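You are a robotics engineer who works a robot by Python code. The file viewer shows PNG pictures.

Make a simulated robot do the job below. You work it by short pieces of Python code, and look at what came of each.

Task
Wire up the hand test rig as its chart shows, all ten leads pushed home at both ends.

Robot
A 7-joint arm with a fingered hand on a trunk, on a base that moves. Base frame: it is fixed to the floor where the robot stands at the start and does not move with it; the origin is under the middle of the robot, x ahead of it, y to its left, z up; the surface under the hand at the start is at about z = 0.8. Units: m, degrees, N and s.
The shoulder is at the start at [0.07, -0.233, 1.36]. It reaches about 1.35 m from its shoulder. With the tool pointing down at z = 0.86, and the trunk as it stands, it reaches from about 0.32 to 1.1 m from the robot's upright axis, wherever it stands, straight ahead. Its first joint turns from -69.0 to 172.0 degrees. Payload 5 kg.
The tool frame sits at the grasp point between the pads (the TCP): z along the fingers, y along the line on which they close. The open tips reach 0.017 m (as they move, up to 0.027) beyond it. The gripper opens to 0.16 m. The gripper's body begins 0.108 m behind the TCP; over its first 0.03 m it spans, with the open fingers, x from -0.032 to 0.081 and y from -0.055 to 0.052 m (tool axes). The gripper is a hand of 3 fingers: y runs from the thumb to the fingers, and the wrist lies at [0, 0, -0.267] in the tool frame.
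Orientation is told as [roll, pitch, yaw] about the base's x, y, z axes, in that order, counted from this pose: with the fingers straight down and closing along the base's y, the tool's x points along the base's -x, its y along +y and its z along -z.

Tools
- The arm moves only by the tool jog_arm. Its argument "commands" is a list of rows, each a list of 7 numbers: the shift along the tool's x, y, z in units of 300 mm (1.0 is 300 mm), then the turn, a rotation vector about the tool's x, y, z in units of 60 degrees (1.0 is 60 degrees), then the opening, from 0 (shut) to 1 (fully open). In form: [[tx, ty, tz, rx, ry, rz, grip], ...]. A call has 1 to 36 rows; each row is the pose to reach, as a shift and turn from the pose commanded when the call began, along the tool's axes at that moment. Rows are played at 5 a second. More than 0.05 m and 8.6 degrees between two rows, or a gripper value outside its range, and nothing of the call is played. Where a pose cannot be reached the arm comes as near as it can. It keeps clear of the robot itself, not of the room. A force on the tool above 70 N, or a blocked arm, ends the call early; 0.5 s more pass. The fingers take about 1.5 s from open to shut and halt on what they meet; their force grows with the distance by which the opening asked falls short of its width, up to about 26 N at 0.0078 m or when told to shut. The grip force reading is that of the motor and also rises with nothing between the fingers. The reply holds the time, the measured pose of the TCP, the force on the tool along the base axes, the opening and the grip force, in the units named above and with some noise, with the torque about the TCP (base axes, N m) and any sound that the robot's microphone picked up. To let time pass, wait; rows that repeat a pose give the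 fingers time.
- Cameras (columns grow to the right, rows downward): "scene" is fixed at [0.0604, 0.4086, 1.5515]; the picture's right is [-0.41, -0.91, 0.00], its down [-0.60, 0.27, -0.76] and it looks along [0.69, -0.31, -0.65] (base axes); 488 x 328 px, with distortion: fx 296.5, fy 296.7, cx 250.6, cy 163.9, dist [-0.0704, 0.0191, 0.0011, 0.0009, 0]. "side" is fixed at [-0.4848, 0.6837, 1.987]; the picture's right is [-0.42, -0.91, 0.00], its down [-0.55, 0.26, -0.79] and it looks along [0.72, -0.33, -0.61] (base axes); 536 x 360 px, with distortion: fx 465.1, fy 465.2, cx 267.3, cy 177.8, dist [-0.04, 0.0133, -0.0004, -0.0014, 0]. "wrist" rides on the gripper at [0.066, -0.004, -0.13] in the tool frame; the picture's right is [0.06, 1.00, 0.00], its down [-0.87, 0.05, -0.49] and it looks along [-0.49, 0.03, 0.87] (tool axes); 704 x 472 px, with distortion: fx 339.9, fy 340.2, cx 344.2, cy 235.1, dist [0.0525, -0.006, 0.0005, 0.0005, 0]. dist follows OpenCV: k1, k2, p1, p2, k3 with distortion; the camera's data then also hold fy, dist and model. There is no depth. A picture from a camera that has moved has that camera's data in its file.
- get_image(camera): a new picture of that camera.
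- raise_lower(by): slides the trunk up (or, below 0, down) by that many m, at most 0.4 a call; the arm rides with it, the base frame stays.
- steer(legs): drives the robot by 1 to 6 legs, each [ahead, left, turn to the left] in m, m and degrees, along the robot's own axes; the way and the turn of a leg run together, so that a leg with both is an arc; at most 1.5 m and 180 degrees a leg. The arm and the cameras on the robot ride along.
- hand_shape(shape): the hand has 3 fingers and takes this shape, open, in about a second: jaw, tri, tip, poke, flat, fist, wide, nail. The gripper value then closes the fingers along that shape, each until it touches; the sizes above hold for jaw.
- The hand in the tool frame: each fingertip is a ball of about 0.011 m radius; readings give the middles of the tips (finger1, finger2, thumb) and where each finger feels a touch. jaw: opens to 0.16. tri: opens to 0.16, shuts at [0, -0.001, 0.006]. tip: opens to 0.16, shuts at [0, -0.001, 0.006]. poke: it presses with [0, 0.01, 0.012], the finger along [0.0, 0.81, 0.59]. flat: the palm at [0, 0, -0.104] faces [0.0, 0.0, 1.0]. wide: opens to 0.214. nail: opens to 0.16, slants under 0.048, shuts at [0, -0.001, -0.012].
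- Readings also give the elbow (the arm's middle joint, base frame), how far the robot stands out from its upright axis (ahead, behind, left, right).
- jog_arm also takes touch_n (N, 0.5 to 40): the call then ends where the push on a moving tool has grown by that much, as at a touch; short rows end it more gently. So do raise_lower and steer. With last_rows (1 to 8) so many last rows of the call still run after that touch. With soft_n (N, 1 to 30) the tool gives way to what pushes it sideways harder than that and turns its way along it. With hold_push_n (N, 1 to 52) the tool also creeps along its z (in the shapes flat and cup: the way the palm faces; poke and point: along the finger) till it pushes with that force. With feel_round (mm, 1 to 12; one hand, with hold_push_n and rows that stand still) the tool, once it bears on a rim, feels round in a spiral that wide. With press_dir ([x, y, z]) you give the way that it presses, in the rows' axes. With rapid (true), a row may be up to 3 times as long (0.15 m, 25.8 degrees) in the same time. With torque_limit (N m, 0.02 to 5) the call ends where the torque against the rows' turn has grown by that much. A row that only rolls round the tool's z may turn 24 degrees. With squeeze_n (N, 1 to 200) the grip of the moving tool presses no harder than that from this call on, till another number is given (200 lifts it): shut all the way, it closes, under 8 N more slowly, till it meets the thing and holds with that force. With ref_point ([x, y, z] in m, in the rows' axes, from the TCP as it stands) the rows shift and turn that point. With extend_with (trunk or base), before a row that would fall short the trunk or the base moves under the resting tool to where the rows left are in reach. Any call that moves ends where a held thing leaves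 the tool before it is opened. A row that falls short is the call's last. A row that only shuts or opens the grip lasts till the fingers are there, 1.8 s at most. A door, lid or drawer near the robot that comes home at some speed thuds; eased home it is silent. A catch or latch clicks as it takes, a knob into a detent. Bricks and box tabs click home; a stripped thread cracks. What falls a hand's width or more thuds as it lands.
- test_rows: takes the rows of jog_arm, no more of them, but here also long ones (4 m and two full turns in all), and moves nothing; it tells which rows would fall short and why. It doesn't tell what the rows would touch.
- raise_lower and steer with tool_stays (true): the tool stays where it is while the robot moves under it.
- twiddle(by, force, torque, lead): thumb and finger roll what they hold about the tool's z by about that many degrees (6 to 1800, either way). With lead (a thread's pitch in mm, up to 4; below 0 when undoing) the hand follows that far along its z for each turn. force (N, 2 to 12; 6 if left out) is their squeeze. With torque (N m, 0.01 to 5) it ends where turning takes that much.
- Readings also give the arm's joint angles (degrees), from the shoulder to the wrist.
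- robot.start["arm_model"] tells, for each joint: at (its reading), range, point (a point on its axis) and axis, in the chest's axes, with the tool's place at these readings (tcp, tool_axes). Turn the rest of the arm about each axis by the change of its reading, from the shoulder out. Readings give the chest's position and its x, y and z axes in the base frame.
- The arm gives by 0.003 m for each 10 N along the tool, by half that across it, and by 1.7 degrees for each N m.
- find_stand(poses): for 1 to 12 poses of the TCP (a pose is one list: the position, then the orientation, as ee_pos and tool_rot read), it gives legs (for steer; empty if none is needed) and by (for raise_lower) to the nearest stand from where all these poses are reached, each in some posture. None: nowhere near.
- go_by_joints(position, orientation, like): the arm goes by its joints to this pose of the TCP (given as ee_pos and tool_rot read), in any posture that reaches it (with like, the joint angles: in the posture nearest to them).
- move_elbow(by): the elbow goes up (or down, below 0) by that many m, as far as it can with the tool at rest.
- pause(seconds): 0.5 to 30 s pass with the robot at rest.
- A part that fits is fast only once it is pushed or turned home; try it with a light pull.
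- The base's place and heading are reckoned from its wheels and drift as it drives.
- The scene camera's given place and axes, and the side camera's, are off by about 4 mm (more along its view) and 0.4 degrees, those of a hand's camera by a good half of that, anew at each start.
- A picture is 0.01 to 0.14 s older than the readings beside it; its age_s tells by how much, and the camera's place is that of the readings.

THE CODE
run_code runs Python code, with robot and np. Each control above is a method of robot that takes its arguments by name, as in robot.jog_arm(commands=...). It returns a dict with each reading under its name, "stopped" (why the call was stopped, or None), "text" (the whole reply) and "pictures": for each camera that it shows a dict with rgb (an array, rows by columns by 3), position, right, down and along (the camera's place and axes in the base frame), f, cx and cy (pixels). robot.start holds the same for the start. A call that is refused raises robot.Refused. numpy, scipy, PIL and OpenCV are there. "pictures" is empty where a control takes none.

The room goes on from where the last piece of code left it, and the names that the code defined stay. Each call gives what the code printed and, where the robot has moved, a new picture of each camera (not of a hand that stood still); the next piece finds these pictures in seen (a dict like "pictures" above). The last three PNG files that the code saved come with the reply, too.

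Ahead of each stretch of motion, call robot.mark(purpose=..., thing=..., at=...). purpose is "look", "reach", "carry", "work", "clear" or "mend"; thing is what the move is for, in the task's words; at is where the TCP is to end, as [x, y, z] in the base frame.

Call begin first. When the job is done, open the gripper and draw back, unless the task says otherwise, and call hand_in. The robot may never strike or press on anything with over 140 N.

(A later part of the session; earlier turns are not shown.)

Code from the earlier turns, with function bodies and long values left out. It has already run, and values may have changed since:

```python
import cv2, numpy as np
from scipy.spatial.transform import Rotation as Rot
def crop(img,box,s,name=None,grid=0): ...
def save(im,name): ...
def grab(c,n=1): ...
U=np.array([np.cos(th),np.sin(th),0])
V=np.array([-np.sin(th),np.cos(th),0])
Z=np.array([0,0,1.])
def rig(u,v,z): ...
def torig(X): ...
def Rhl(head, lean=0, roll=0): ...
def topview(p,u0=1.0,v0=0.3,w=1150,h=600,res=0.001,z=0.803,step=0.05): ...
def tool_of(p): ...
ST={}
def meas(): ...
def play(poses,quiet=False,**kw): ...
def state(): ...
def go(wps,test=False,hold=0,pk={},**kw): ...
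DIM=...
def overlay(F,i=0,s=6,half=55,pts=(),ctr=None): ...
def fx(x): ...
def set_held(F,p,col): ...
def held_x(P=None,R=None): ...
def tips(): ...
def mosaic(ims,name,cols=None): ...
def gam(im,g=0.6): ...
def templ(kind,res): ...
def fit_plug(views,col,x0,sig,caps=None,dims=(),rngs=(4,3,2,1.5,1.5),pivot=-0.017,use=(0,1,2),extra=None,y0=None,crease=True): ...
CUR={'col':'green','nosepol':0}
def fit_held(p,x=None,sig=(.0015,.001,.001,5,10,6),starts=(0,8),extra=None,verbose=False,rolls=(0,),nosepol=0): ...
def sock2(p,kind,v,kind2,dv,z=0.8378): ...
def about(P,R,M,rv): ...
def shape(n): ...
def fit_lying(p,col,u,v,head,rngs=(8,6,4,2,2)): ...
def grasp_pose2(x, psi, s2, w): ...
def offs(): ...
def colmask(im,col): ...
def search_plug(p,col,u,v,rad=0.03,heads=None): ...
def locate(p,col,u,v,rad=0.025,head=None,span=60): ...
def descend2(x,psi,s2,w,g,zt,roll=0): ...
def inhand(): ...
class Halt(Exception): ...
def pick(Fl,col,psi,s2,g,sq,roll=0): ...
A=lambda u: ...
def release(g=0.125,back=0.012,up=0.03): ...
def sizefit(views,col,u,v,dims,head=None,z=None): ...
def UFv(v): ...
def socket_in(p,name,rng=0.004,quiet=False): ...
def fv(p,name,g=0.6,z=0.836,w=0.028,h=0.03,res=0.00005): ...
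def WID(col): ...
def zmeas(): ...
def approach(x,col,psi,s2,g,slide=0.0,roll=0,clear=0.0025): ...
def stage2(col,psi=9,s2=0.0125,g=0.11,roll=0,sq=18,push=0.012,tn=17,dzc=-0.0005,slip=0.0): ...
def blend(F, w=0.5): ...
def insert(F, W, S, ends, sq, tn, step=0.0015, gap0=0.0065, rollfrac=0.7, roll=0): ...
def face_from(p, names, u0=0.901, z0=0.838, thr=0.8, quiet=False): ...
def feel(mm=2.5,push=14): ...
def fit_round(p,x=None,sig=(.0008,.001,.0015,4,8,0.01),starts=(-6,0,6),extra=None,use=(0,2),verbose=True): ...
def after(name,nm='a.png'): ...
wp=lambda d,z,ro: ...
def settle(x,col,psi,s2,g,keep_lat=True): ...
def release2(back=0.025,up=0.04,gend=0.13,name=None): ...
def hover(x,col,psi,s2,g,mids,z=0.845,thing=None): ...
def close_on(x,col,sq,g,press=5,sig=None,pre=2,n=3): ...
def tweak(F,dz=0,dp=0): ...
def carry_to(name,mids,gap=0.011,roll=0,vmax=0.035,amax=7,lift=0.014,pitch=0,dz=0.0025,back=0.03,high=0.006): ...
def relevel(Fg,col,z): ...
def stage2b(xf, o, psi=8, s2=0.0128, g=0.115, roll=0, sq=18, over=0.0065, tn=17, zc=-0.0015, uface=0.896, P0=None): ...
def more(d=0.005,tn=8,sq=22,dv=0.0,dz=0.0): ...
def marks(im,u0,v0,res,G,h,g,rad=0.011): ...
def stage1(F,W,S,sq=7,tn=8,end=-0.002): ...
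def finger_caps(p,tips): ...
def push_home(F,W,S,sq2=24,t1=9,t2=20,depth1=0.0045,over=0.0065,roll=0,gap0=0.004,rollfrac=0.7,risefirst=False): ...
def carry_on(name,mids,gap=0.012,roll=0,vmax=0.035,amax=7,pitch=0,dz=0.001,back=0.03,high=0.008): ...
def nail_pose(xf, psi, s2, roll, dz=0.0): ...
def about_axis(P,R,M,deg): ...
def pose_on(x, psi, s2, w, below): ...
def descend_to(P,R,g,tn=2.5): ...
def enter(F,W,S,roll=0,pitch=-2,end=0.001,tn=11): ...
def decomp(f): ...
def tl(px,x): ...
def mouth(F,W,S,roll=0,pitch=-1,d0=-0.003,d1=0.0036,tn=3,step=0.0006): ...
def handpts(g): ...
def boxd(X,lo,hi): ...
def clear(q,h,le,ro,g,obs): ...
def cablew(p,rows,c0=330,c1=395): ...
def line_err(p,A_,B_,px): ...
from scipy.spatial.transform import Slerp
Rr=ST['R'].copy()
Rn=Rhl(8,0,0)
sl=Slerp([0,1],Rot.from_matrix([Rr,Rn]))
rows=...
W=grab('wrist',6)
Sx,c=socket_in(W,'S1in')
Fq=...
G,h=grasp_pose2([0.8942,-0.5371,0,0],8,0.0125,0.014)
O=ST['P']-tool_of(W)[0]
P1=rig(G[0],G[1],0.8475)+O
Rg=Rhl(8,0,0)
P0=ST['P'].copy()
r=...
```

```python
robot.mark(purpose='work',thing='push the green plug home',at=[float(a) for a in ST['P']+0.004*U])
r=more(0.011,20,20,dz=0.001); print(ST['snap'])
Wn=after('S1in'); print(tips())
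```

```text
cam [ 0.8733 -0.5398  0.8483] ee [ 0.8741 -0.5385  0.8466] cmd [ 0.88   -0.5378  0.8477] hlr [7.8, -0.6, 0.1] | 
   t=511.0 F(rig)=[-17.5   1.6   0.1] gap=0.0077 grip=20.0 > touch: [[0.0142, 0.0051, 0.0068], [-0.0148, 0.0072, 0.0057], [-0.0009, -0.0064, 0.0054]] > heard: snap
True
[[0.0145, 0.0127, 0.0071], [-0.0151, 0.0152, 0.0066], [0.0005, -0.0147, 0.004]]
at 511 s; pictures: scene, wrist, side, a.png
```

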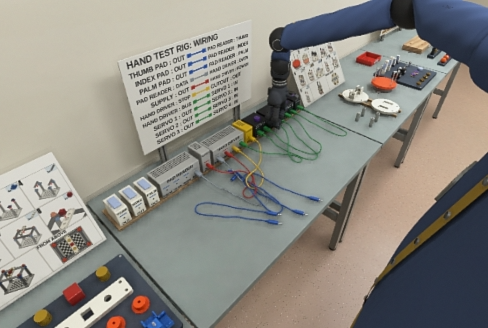

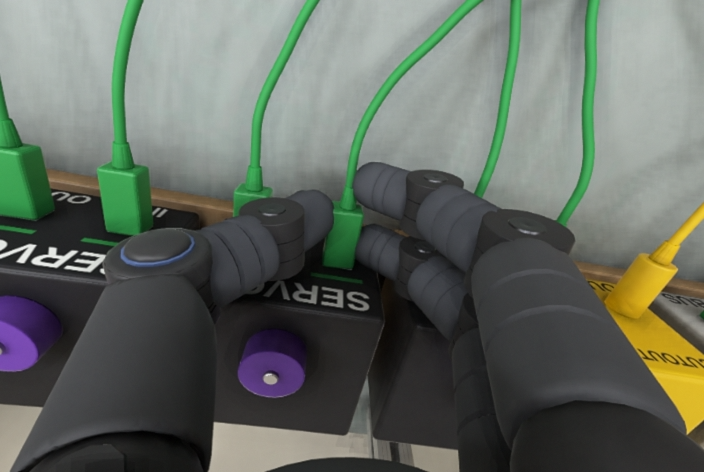

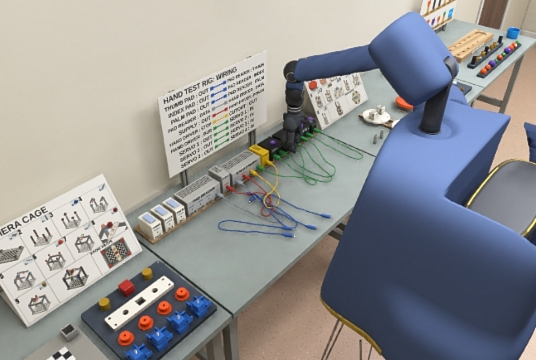

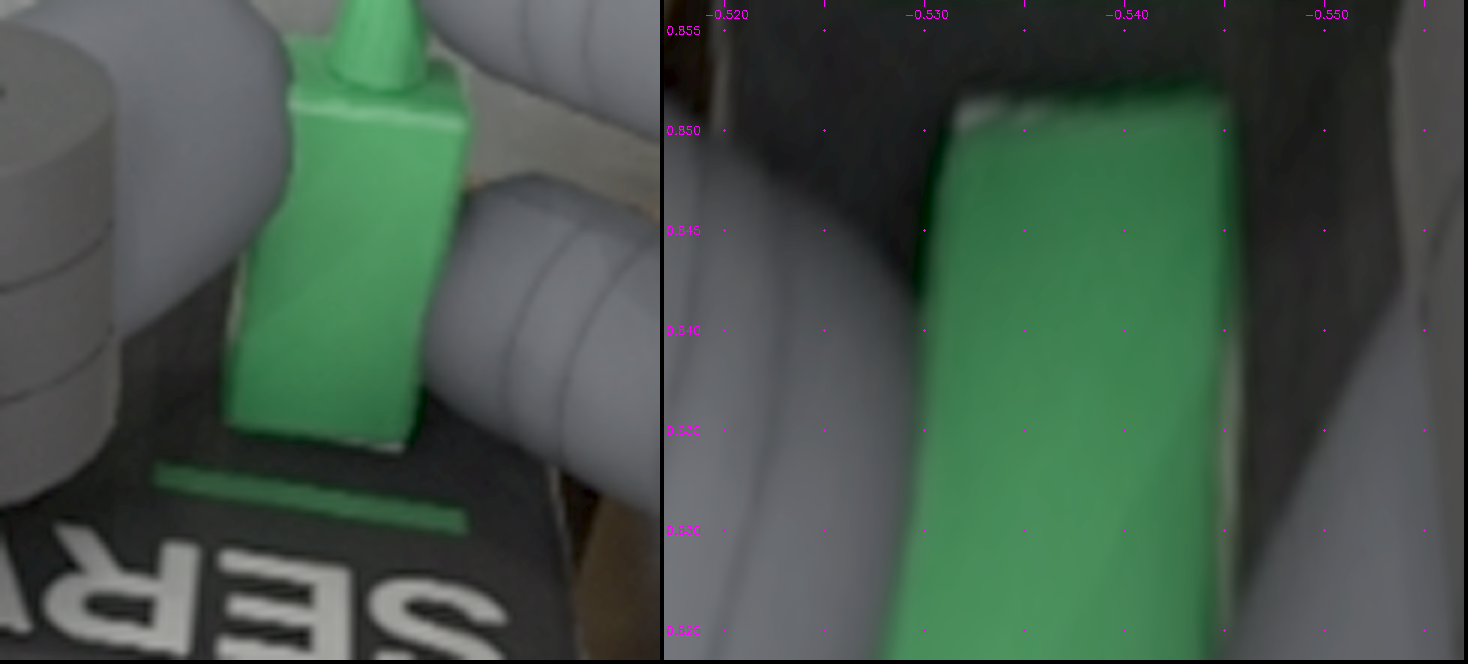

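```python
Sc=grab('scene',8); Sd=grab('side',8)
save(gam(topview(Sc,0.95,0.15,1100,1000,0.0005,0.807,0.05),0.8),'t.png')
save(gam(topview(Sd,0.95,0.15,1100,1000,0.0005,0.807,0.05),0.8),'t2.png')
save(crop(Sc['rgb'],(160,130,330,250),7),'s.png')
for (u,v) in ((0.57,-0.165),(0.545,-0.137),(0.505,-0.222),(0.505,-0.307)):
    print(np.round(search_plug(Sc,'blue',u,v,0.015),3))
```

```text
[   1.056    0.569   -0.164 -150.   ]
[ 1.174e+00  5.450e-01 -1.380e-01 -1.500e+02]
[   1.097    0.507   -0.221 -162.   ]
[   1.079    0.503   -0.307 -156.   ]
at 511 s; pictures: t.png, t2.png, s.png
```

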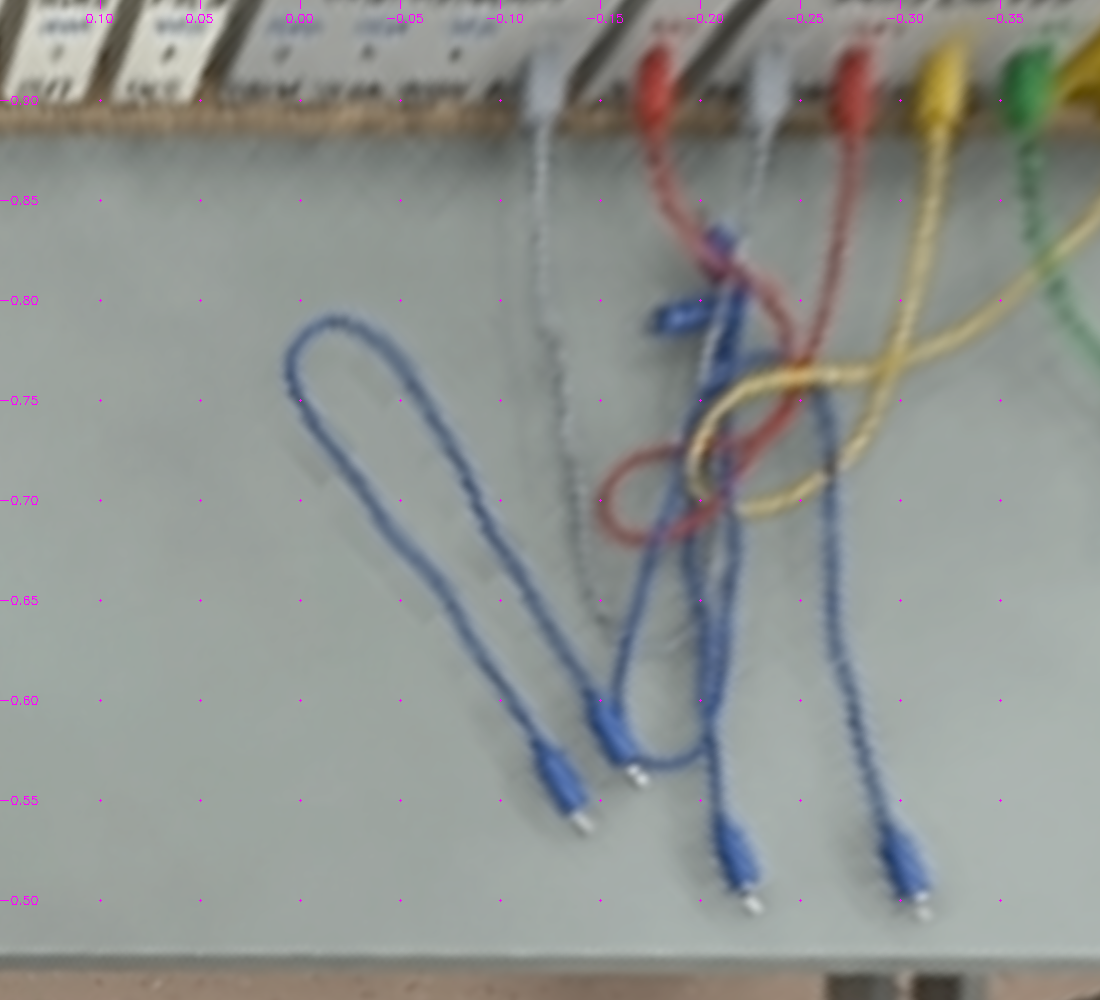

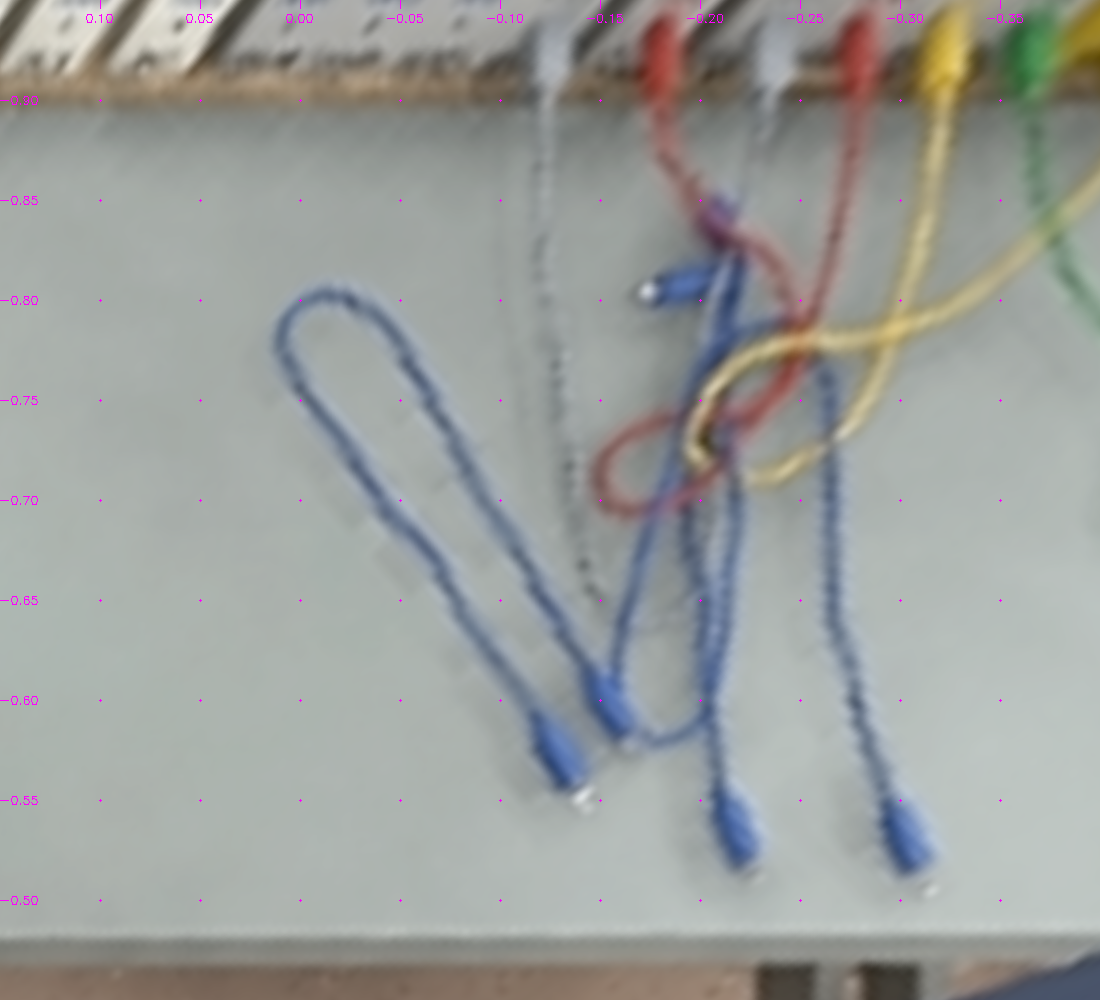

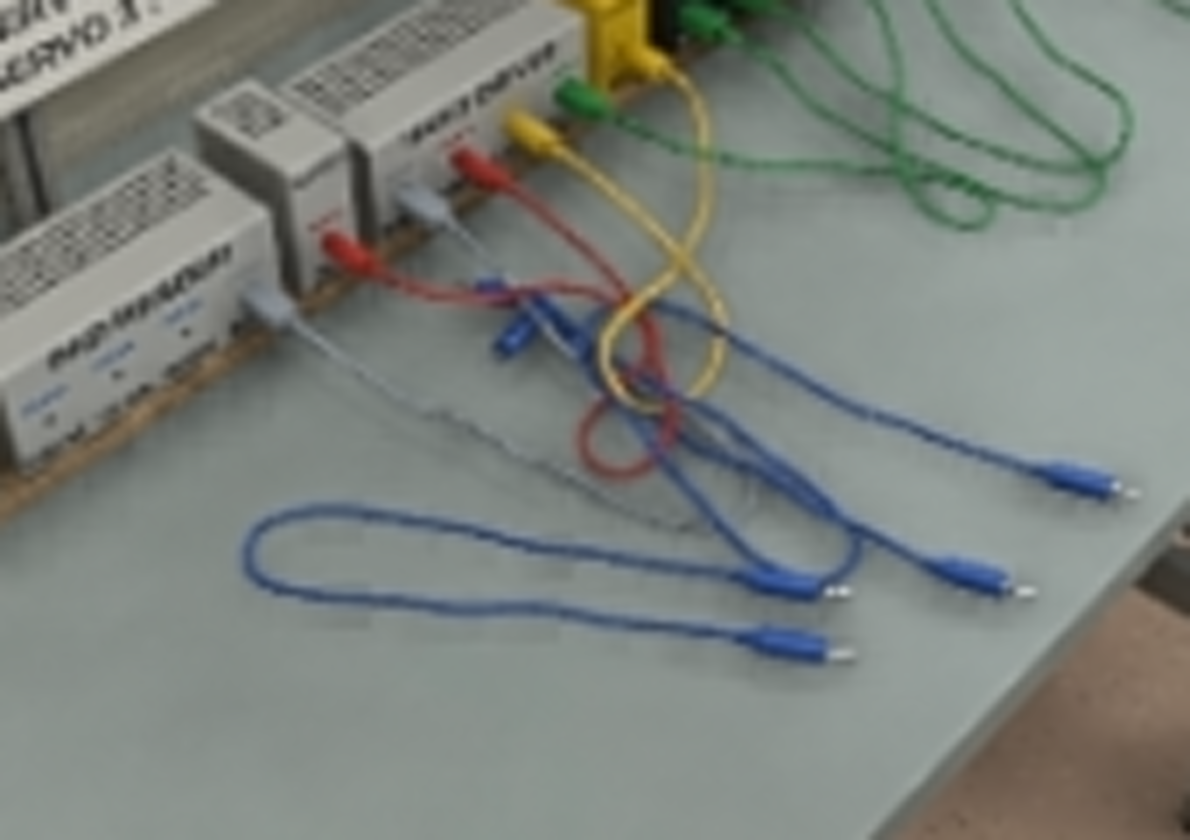

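```python
robot.mark(purpose='clear',thing='green lead plug',at=[float(a) for a in rig(0.835,-0.53,0.90)])
P0=ST['P']-0.0055*U; Rr=ST['R'].copy()
rows=[(P0,Rr,0.0),(P0,Rr,0.07),(P0+0.002*Z,Rr,0.10),(P0+0.010*Z-0.002*U,Rr,0.11),(P0+0.03*Z-0.012*U,Rr,0.2),(P0+0.05*Z-0.03*U,Rr,0.3)]
play(rows); 
Wn=grab('wrist',2); save(gam(Wn['rgb'],0.7),'w.png')
shape('nail')
xA=[0.548,-0.136,0.807,210,0,0]
G,h=grasp_pose2(xA,7,0.0125,0.012); print(G,h)
mids=[[0.76,-0.42,0.91,60,0,0,0.5],[0.60,-0.18,0.90,185,0,0,0.13]]
go(mids+[[G[0],G[1],0.845,h,0,0,0.13]],test=True)
```

```text
cam [ 0.843  -0.5385  0.8991] ee [ 0.8458 -0.5376  0.8984] cmd [ 0.8445 -0.5378  0.8977] hlr [7.9, -0.0, 0.0] | 
   t=512.6 F(rig)=[-0.5 -1.3 -0.5] gap=0.0468 grip=0.0 
[ 0.56978915 -0.12247319] 217
29 rows: every row is in reach
fingertips at the last pose, as now bent (base frame): [[0.656, 0.087, 0.838], [0.641, 0.062, 0.838], [0.493, 0.163, 0.839]]
at 513 s; pictures: scene, wrist, side, w.png
```

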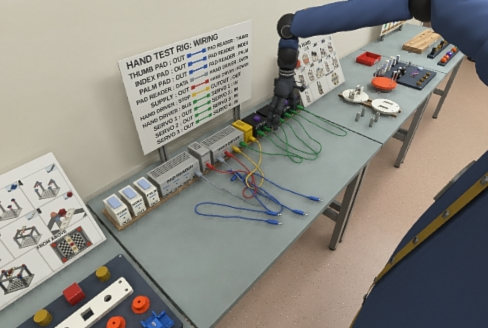

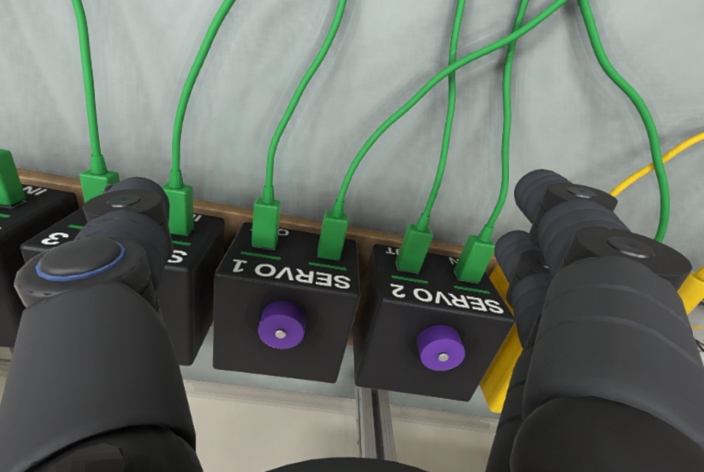

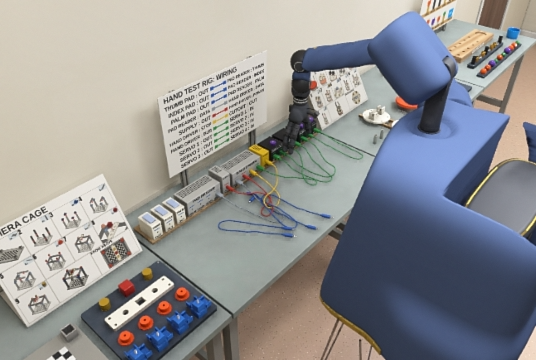

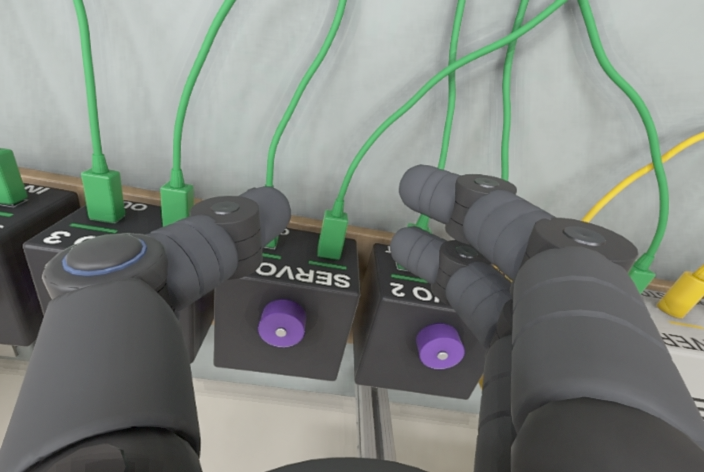

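```python
W=hover(xA,'blue',7,0.0125,0.13,mids,thing='blue lead plug (index)')
Fl=locate(W,'blue',0.548,-0.136,0.012,210,25)
try: Fu=locate(W,'blue',0.572,-0.162,0.012,210,25)
except Exception as e: print(e)
save(overlay(Fl),'o.png')
save(gam(topview(W,0.68,-0.04,900,800,0.00025,0.807,0.02),0.8),'t.png')
```

```text
cam [ 0.5698 -0.1215  0.8444] ee [ 0.5709 -0.1218  0.8449] cmd [ 0.5698 -0.1225  0.8448] hlr [-143.3, 0.0, 0.1] | 
   t=519.7 F(rig)=[ 0.1 -0.7  0.7] gap=0.0207 grip=0.1 
search [ 1.274e+00  5.470e-01 -1.400e-01  2.100e+02]
lying [0.5486, -0.1397, 0.8064, 210.2, -0.8, 0.1] score 0.44 n 125
search [ 4.92e-01  5.46e-01 -1.56e-01  2.30e+02]
lying [0.5479, -0.1554, 0.8068, 238.9, -0.1, 0.0] score 0.08 n 97
at 520 s; pictures: scene, wrist, side, o.png, t.png
```

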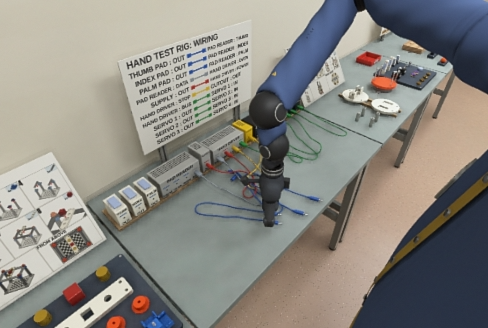

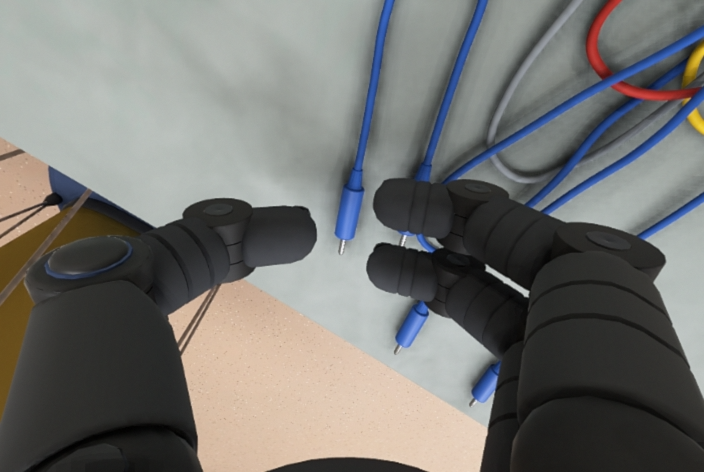

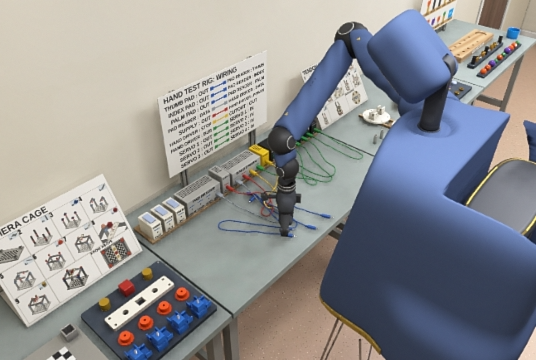

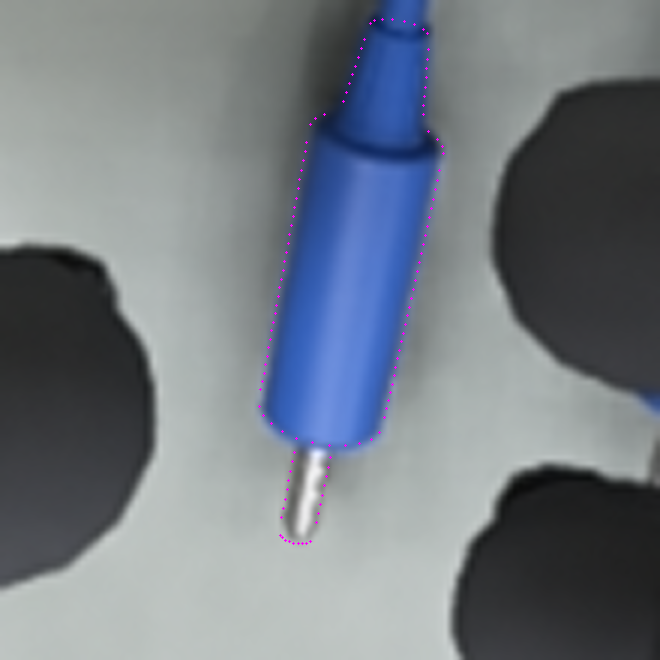

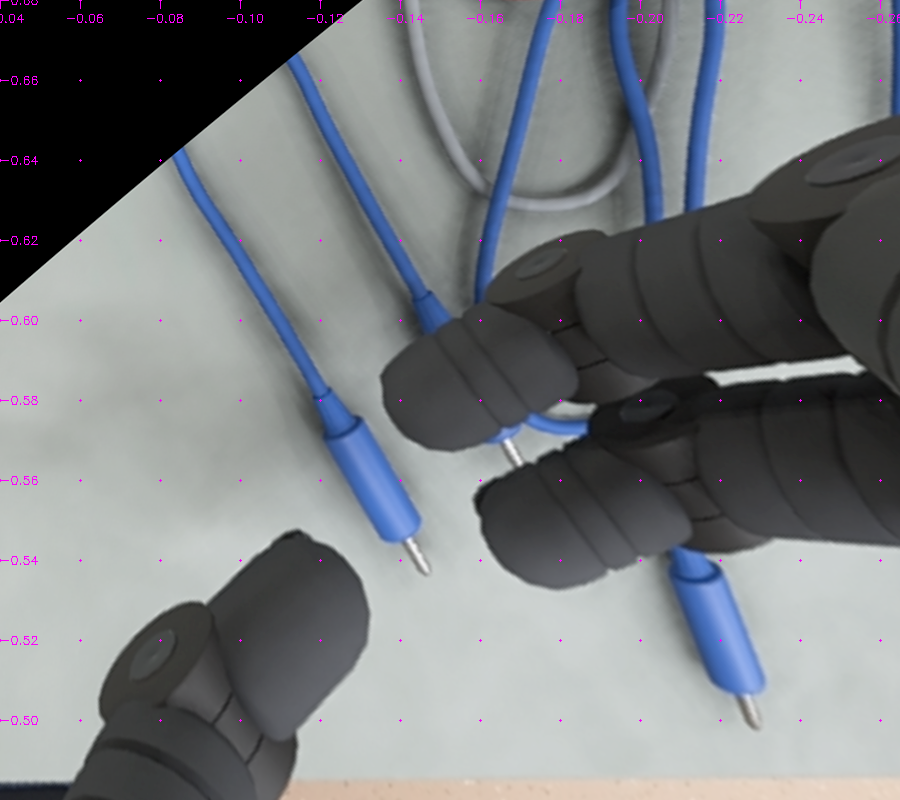

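```python
CUR['col']='blue'
x0=[0.5486,-0.1397,0.8065,210.2,0,0]
for it in range(3):
    Fq=fit_plug([W],'blue',x0,[0.003,0.003,0.0001,5,2,0.01],caps=[finger_caps(W,tips())],dims=('L','W','nL','nW','r0','r1','rL'),rngs=(4,3,2,2,1.5))
    print(fx(Fq['x']),round(Fq['score'],2),{k:round(float(v)*1e3,2) for k,v in Fq['d'].items() if k!='k'})
    DIM['blue'].update({k:float(Fq['d'][k]) for k in ('L','W','nL','nW','r0','r1','rL')}); x0=list(Fq['x']); x0[2]=0.8008+DIM['blue']['W']/2
save(overlay(Fq),'o.png'); Fl=Fq
```

```text
[0.5478, -0.1402, 0.8064, 210.1, -0.2, -0.0] 0.86 {'L': 28.6, 'W': 11.27, 'nL': 13.99, 'nW': 0.22, 'rL': 10.76, 'r0': 3.99, 'r1': 2.47}
[0.5478, -0.1402, 0.8063, 210.1, -0.6, -0.0] 0.86 {'L': 28.68, 'W': 11.26, 'nL': 13.98, 'nW': 0.01, 'rL': 11.01, 'r0': 4.02, 'r1': 2.4}
[0.5478, -0.1402, 0.8063, 210.1, -0.9, -0.0] 0.86 {'L': 28.72, 'W': 11.25, 'nL': 13.97, 'nW': 0.0, 'rL': 11.22, 'r0': 4.0, 'r1': 2.37}
at 520 s; pictures: o.png
```

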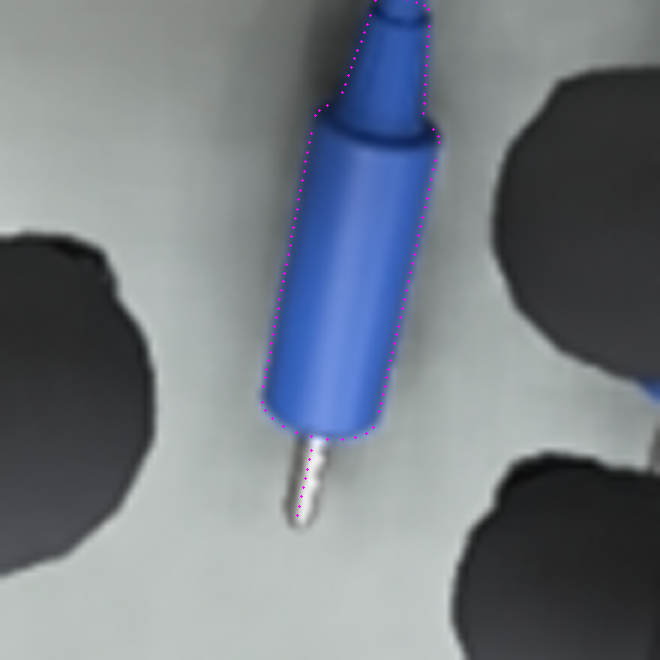

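```python
DIM['blue'].update(L=0.0286,W=0.01125,nL=0.0138,nW=0.0031,rL=0.0103,r0=0.004,r1=0.0025)
def sweep_down(x,col,g=0.13,psi=7,s2=0.0125,y0=0.0175,sweep=0.022,zh=0.8082,side=1):
    # side=+1: fingers land next to the plug and push it toward the thumb
    G,h=grasp_pose2(x,psi,s2,WID(col)); s=state(); h+=360*np.round((s[3]-h)/360)
    t=np.radians(x[3]); l=np.array([-np.sin(t),np.cos(t)])
    o=offs(); o[:2]=(torig(ST['P'])-torig(meas()[0]))[:2]
    yo=g*0.08+0.011; ps=np.radians(psi)
    yF2=(G-np.array(x[:2]))@l+0.015*np.sin(ps)+yo*np.cos(ps); yT=(G-np.array(x[:2]))@l-(yo+0.001)*np.cos(ps)
    B=G+o[:2]+((y0-yF2) if side>0 else (-y0-yT))*l; d=-side*l*sweep
    robot.mark(purpose='reach',thing='%s lead plug'%col,at=[float(a) for a in rig(*(B+d),0.80)])
    go([[B[0],B[1],zh+0.009+o[2],h,0,0,g]],pk=dict(vmax=0.012,ease=(0,1)),quiet=True)
    W_=lambda k,z:[B[0]+k*d[0],B[1]+k*d[1],z+o[2],h,0,0,g]
    return go([W_(0,zh),W_(0.6,zh-0.0007),W_(0.9,zh-0.004),W_(1,0.8018)],pk=dict(vmax=0.005,ease=(0,0),smooth=0.15),touch_n=4)
xA=list(Fl['x']); xA[4]=0
r=sweep_down(xA,'blue')
W=grab('wrist',4)
t=np.radians(xA[3]); l=np.array([-np.sin(t),np.cos(t)]); c=np.array(xA[:2])-0.018*l
Fl=locate(W,'blue',c[0],c[1],0.012,205,25); set_held(Fl,W,'blue'); print(inhand())
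save(overlay(Fl),'o.png')
```

```text
cam [ 0.5578 -0.1041  0.8018] ee [ 0.5578 -0.1027  0.8009] cmd [ 0.5561 -0.1044  0.8018] hlr [-142.9, -0.0, -0.1] | 
   t=523.1 F(rig)=[ 0.7  0.7 -0.6] gap=0.0207 grip=0.0 
search [ 1.27e+00  5.38e-01 -1.24e-01  2.10e+02]
lying [0.5399, -0.1231, 0.8062, 209.2, -0.8, -0.1] score 0.69 n 140
[[-41.9, 11.3, 6.4], [-12.7, 15.8, 6.3], [-21.5, -31.1, 7.5]]
at 523 s; pictures: scene, wrist, side, o.png
```

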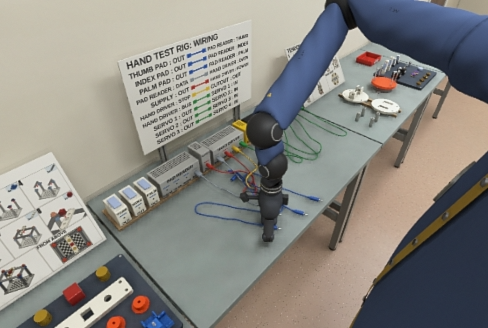

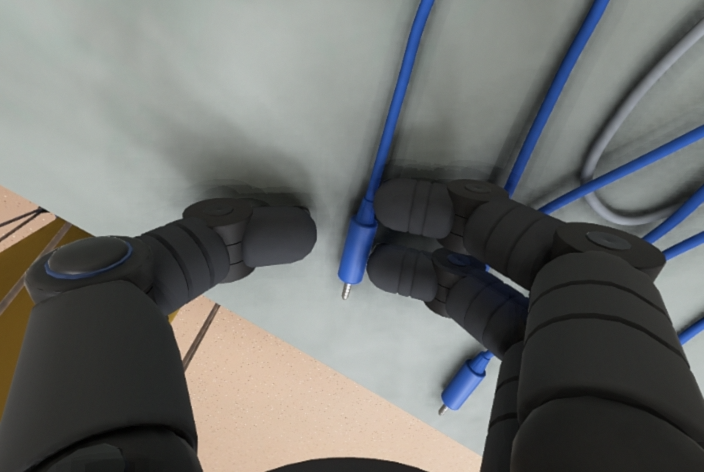

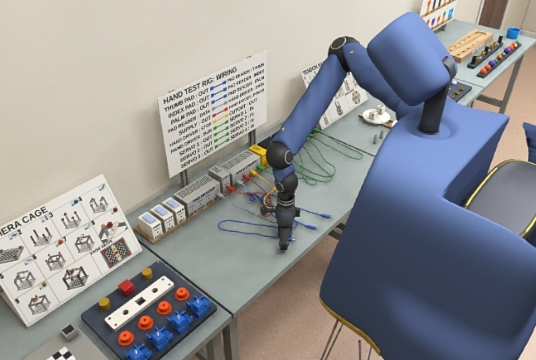

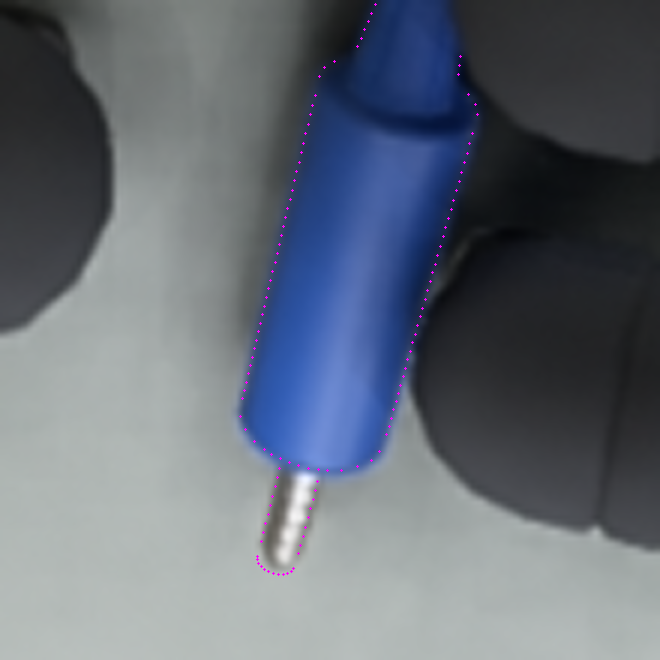

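```python
xq=list(Fl['x']); xq[4]=0
settle(xq,'blue',7,0.0118,0.13)
t=np.radians(xq[3]); l=np.array([-np.sin(t),np.cos(t)]); xc=list(xq); xc[0]-=0.006*l[0]; xc[1]-=0.006*l[1]
Fg=close_on(xc,'blue',16,0.13)
print(tips()); save(overlay(Fg),'o.png')
```

```text
cam [ 0.5574 -0.1043  0.7992] ee [ 0.5588 -0.1039  0.7985] cmd [ 0.5574 -0.1043  0.7992] hlr [-144.0, -0.0, -0.1] | stopped in row 3: the force on the tool changed by as much as was aske
   t=524.5 F(rig)=[-0.4  0.1  1.2] gap=0.0208 grip=0.0 > touch: [[0.0154, 0.0192, -0.0016], [-0.0146, 0.0187, -0.0011], -]
cam [ 0.5571 -0.1023  0.7983] ee [ 0.5591 -0.1035  0.799 ] cmd [ 0.5571 -0.1023  0.7983] hlr [-143.9, -0.0, -0.2] | 
   t=526.4 F(rig)=[0.7 0.  2.9] gap=0.0047 grip=16.0 > mean force: [0.47, -0.41, 3.72] > touch: [[0.0135, 0.0044, -0.0075], [-0.0146, 0.0051, -0.0086], [-0.0013, -0.0072, -0.0106]]
grasped [0.5344, -0.1152, 0.8057, 210.4, -2.4, -0.1] score 0.56 [[-42.3, 10.5, 2.6], [-12.8, 12.9, 4.1], [-25.0, -13.3, 5.3]]
[[0.0149, 0.0117, -0.0118], [-0.0147, 0.0111, -0.0121], [0.0, -0.0138, -0.0137]]
at 526 s; pictures: scene, wrist, side, o.png
```

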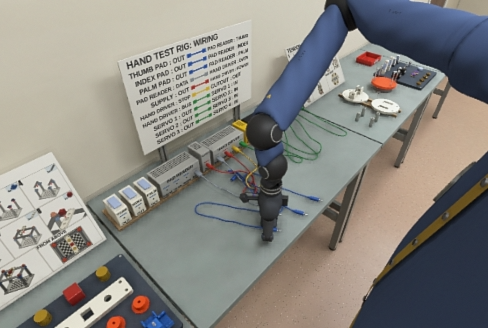

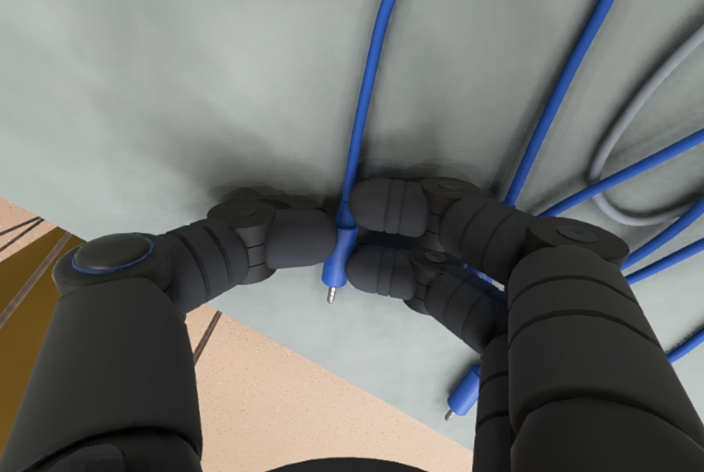

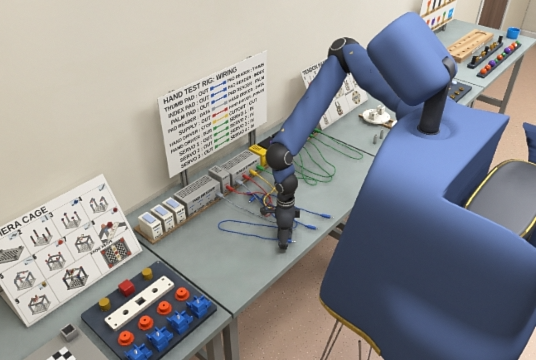

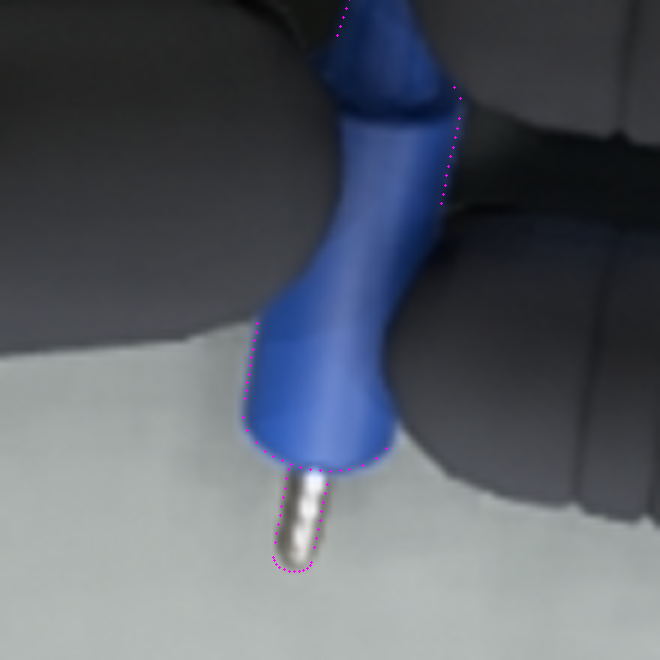

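```python
r=carry_to('index',[[0.575,-0.075,0.855,185,0,0,0],[0.66,-0.02,0.88,100,0,-3,0],[0.765,-0.045,0.875,30,0,-11,0]],gap=0.009,roll=-14,dz=0.001,high=0.012,back=0.035)
W=grab('wrist',5)
print('rigid',fx(held_x(*tool_of(W))))
F=fit_round(W,use=(0,1,2))
S,c=socket_in(W,'index')
print(tips())
mosaic([gam(overlay(F),0.7),fv(W,'index',w=0.04,h=0.033,z=0.84)],'o.png',2)
```

```text
cam [ 0.8471 -0.0599  0.8341] ee [ 0.8491 -0.06    0.8331] cmd [ 0.8466 -0.0587  0.8347] hlr [6.0, 0.9, -14.7] | 
   t=534.3 F(rig)=[-1.3  0.7  0.6] gap=0.0031 grip=16.1 > touch: [[0.0118, 0.0031, -0.0055], [-0.0143, 0.0051, -0.0088], [-0.0031, -0.0062, -0.0083]]
rigid [0.8729, -0.0582, 0.8425, -0.1, 0.1, -14.4]
    [0.8727, -0.0586, 0.8436, 0.2, 3.5, -14.4] 0.71 86
    [0.8727, -0.0586, 0.8436, 0.2, 3.5, -14.4] 0.71 86
    [0.8727, -0.0586, 0.8436, 0.2, 3.5, -14.4] 0.71 86
fit [0.8727, -0.0586, 0.8436, 0.2, 3.5, -14.4] score 0.71 n 86 W 11.3 tip [ 0.8865 -0.0586  0.8444]
socket index [ 0.8949 -0.0564  0.8424] in plane [ 0.8952 -0.0565  0.8421] match 0.97
[[0.0149, 0.0117, -0.0118], [-0.015, 0.0109, -0.0127], [0.0, -0.0138, -0.0137]]
at 534 s; pictures: scene, wrist, side, o.png
```

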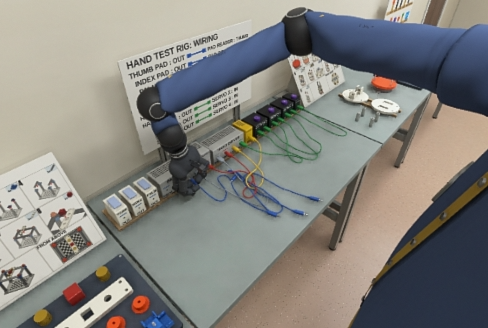

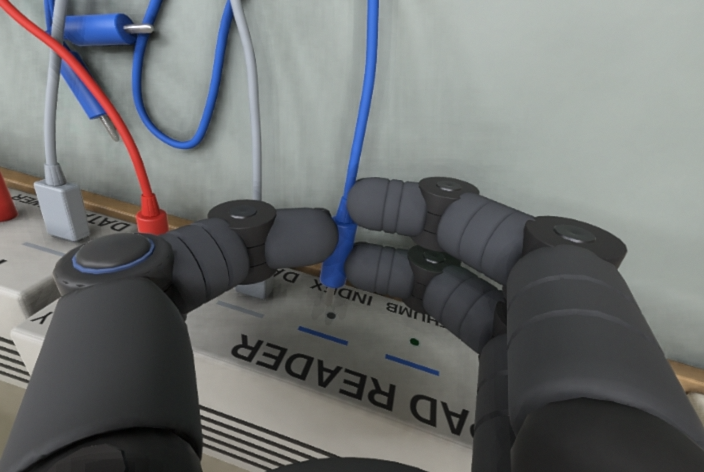

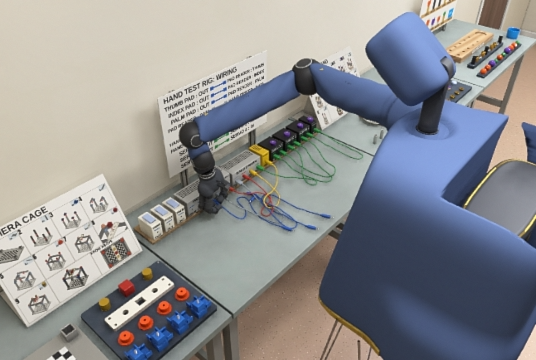

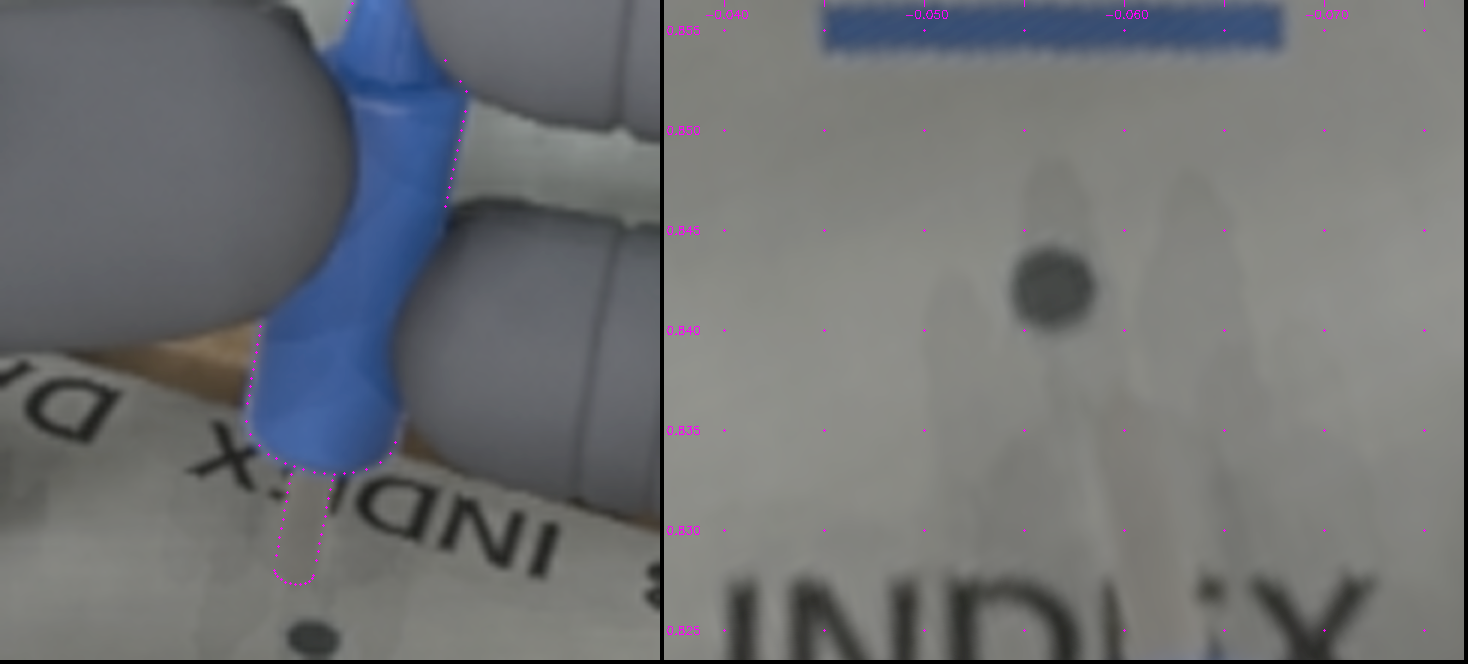

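```python
F=tweak(F,-0.0002,-0.5)
S=np.array([0.8951,-0.05645,0.8422])
r=push_home(F,W,S,roll=-14,t1=6)
print(ST['snap'])
Wn=after('index'); print(tips())
```

```text
cam [ 0.8583 -0.0577  0.8335] ee [ 0.8592 -0.0576  0.8342] cmd [ 0.8582 -0.0564  0.8348] hlr [5.6, -2.0, -13.8] | 
   t=536.2 F(rig)=[-2.4  0.2 -0.8] gap=0.0026 grip=16.4 > touch: [[0.0125, 0.0034, -0.0048], [-0.0145, 0.0038, -0.0088], [-0.0035, -0.0062, -0.0069]]
left to go 10.4 mm
cam [ 0.8706 -0.0582  0.8348] ee [ 0.8719 -0.0585  0.8332] cmd [ 0.8747 -0.0564  0.8348] hlr [5.5, -2.2, -13.8] | 
   t=539.0 F(rig)=[-14.1  -0.9   0. ] gap=0.0007 grip=24.1 > touch: [[0.0124, 0.0039, -0.0055], [-0.0128, 0.0032, -0.0076], [-0.0037, -0.006, -0.0063]] > heard: snap
left to go -1.8 mm
True
[[0.0143, 0.0101, -0.0116], [-0.0154, 0.0105, -0.0123], [0.0008, -0.0133, -0.0139]]
at 539 s; pictures: scene, wrist, side, a.png
```

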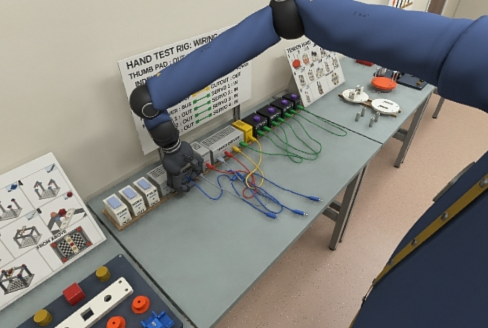

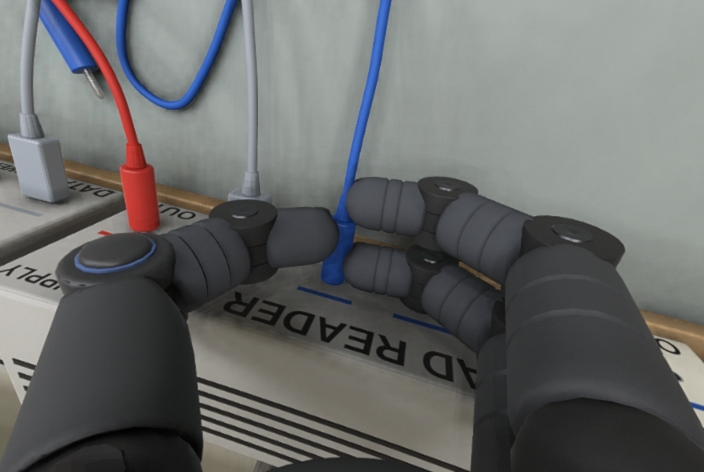

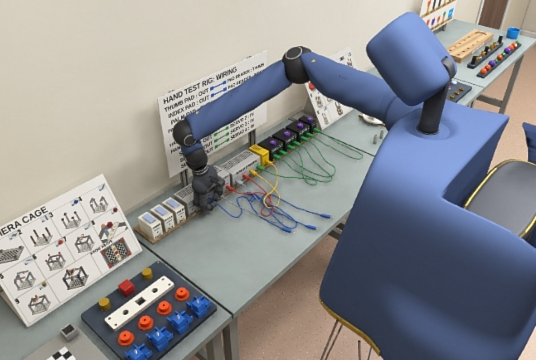

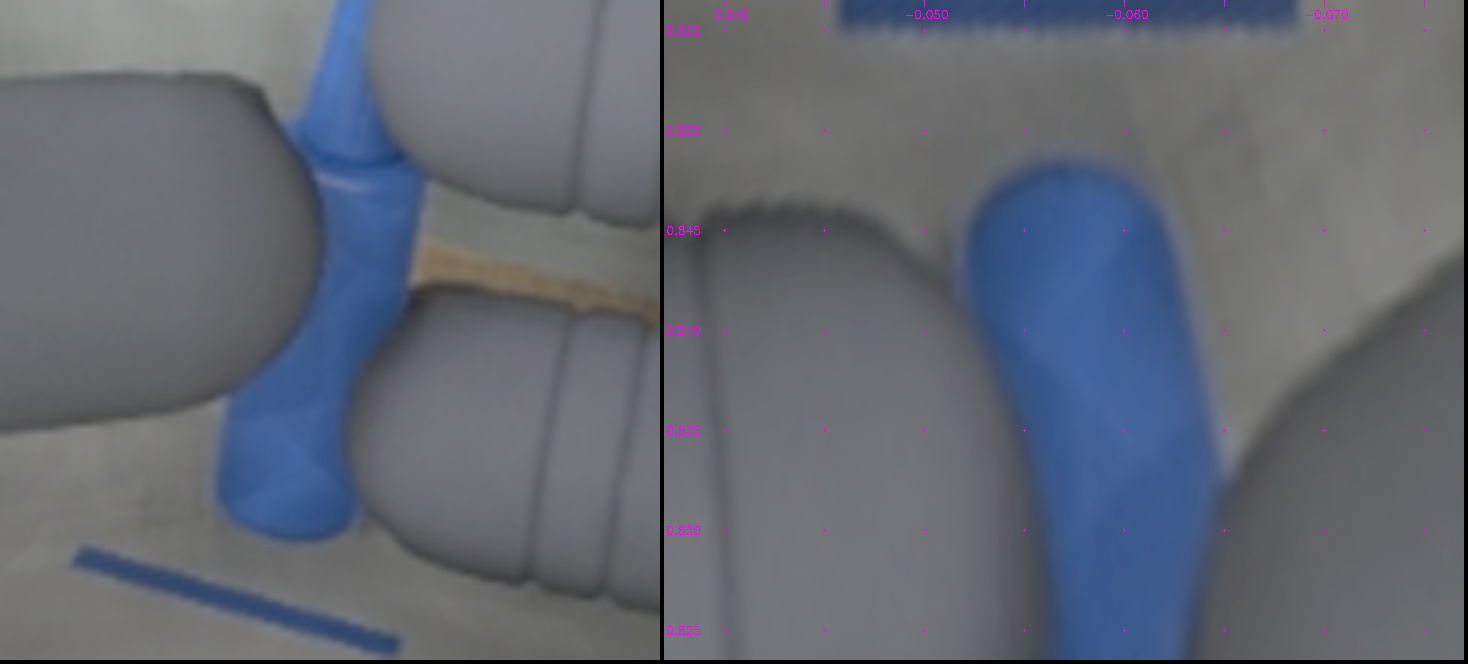

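```python
Sc=grab('scene',8); Sd=grab('side',8)
save(gam(topview(Sc,0.95,0.15,1100,1000,0.0005,0.807,0.05),0.8),'t.png')
save(crop(Sc['rgb'],(160,130,330,250),7),'s.png')
```

```text
at 539 s; pictures: t.png, s.png
```

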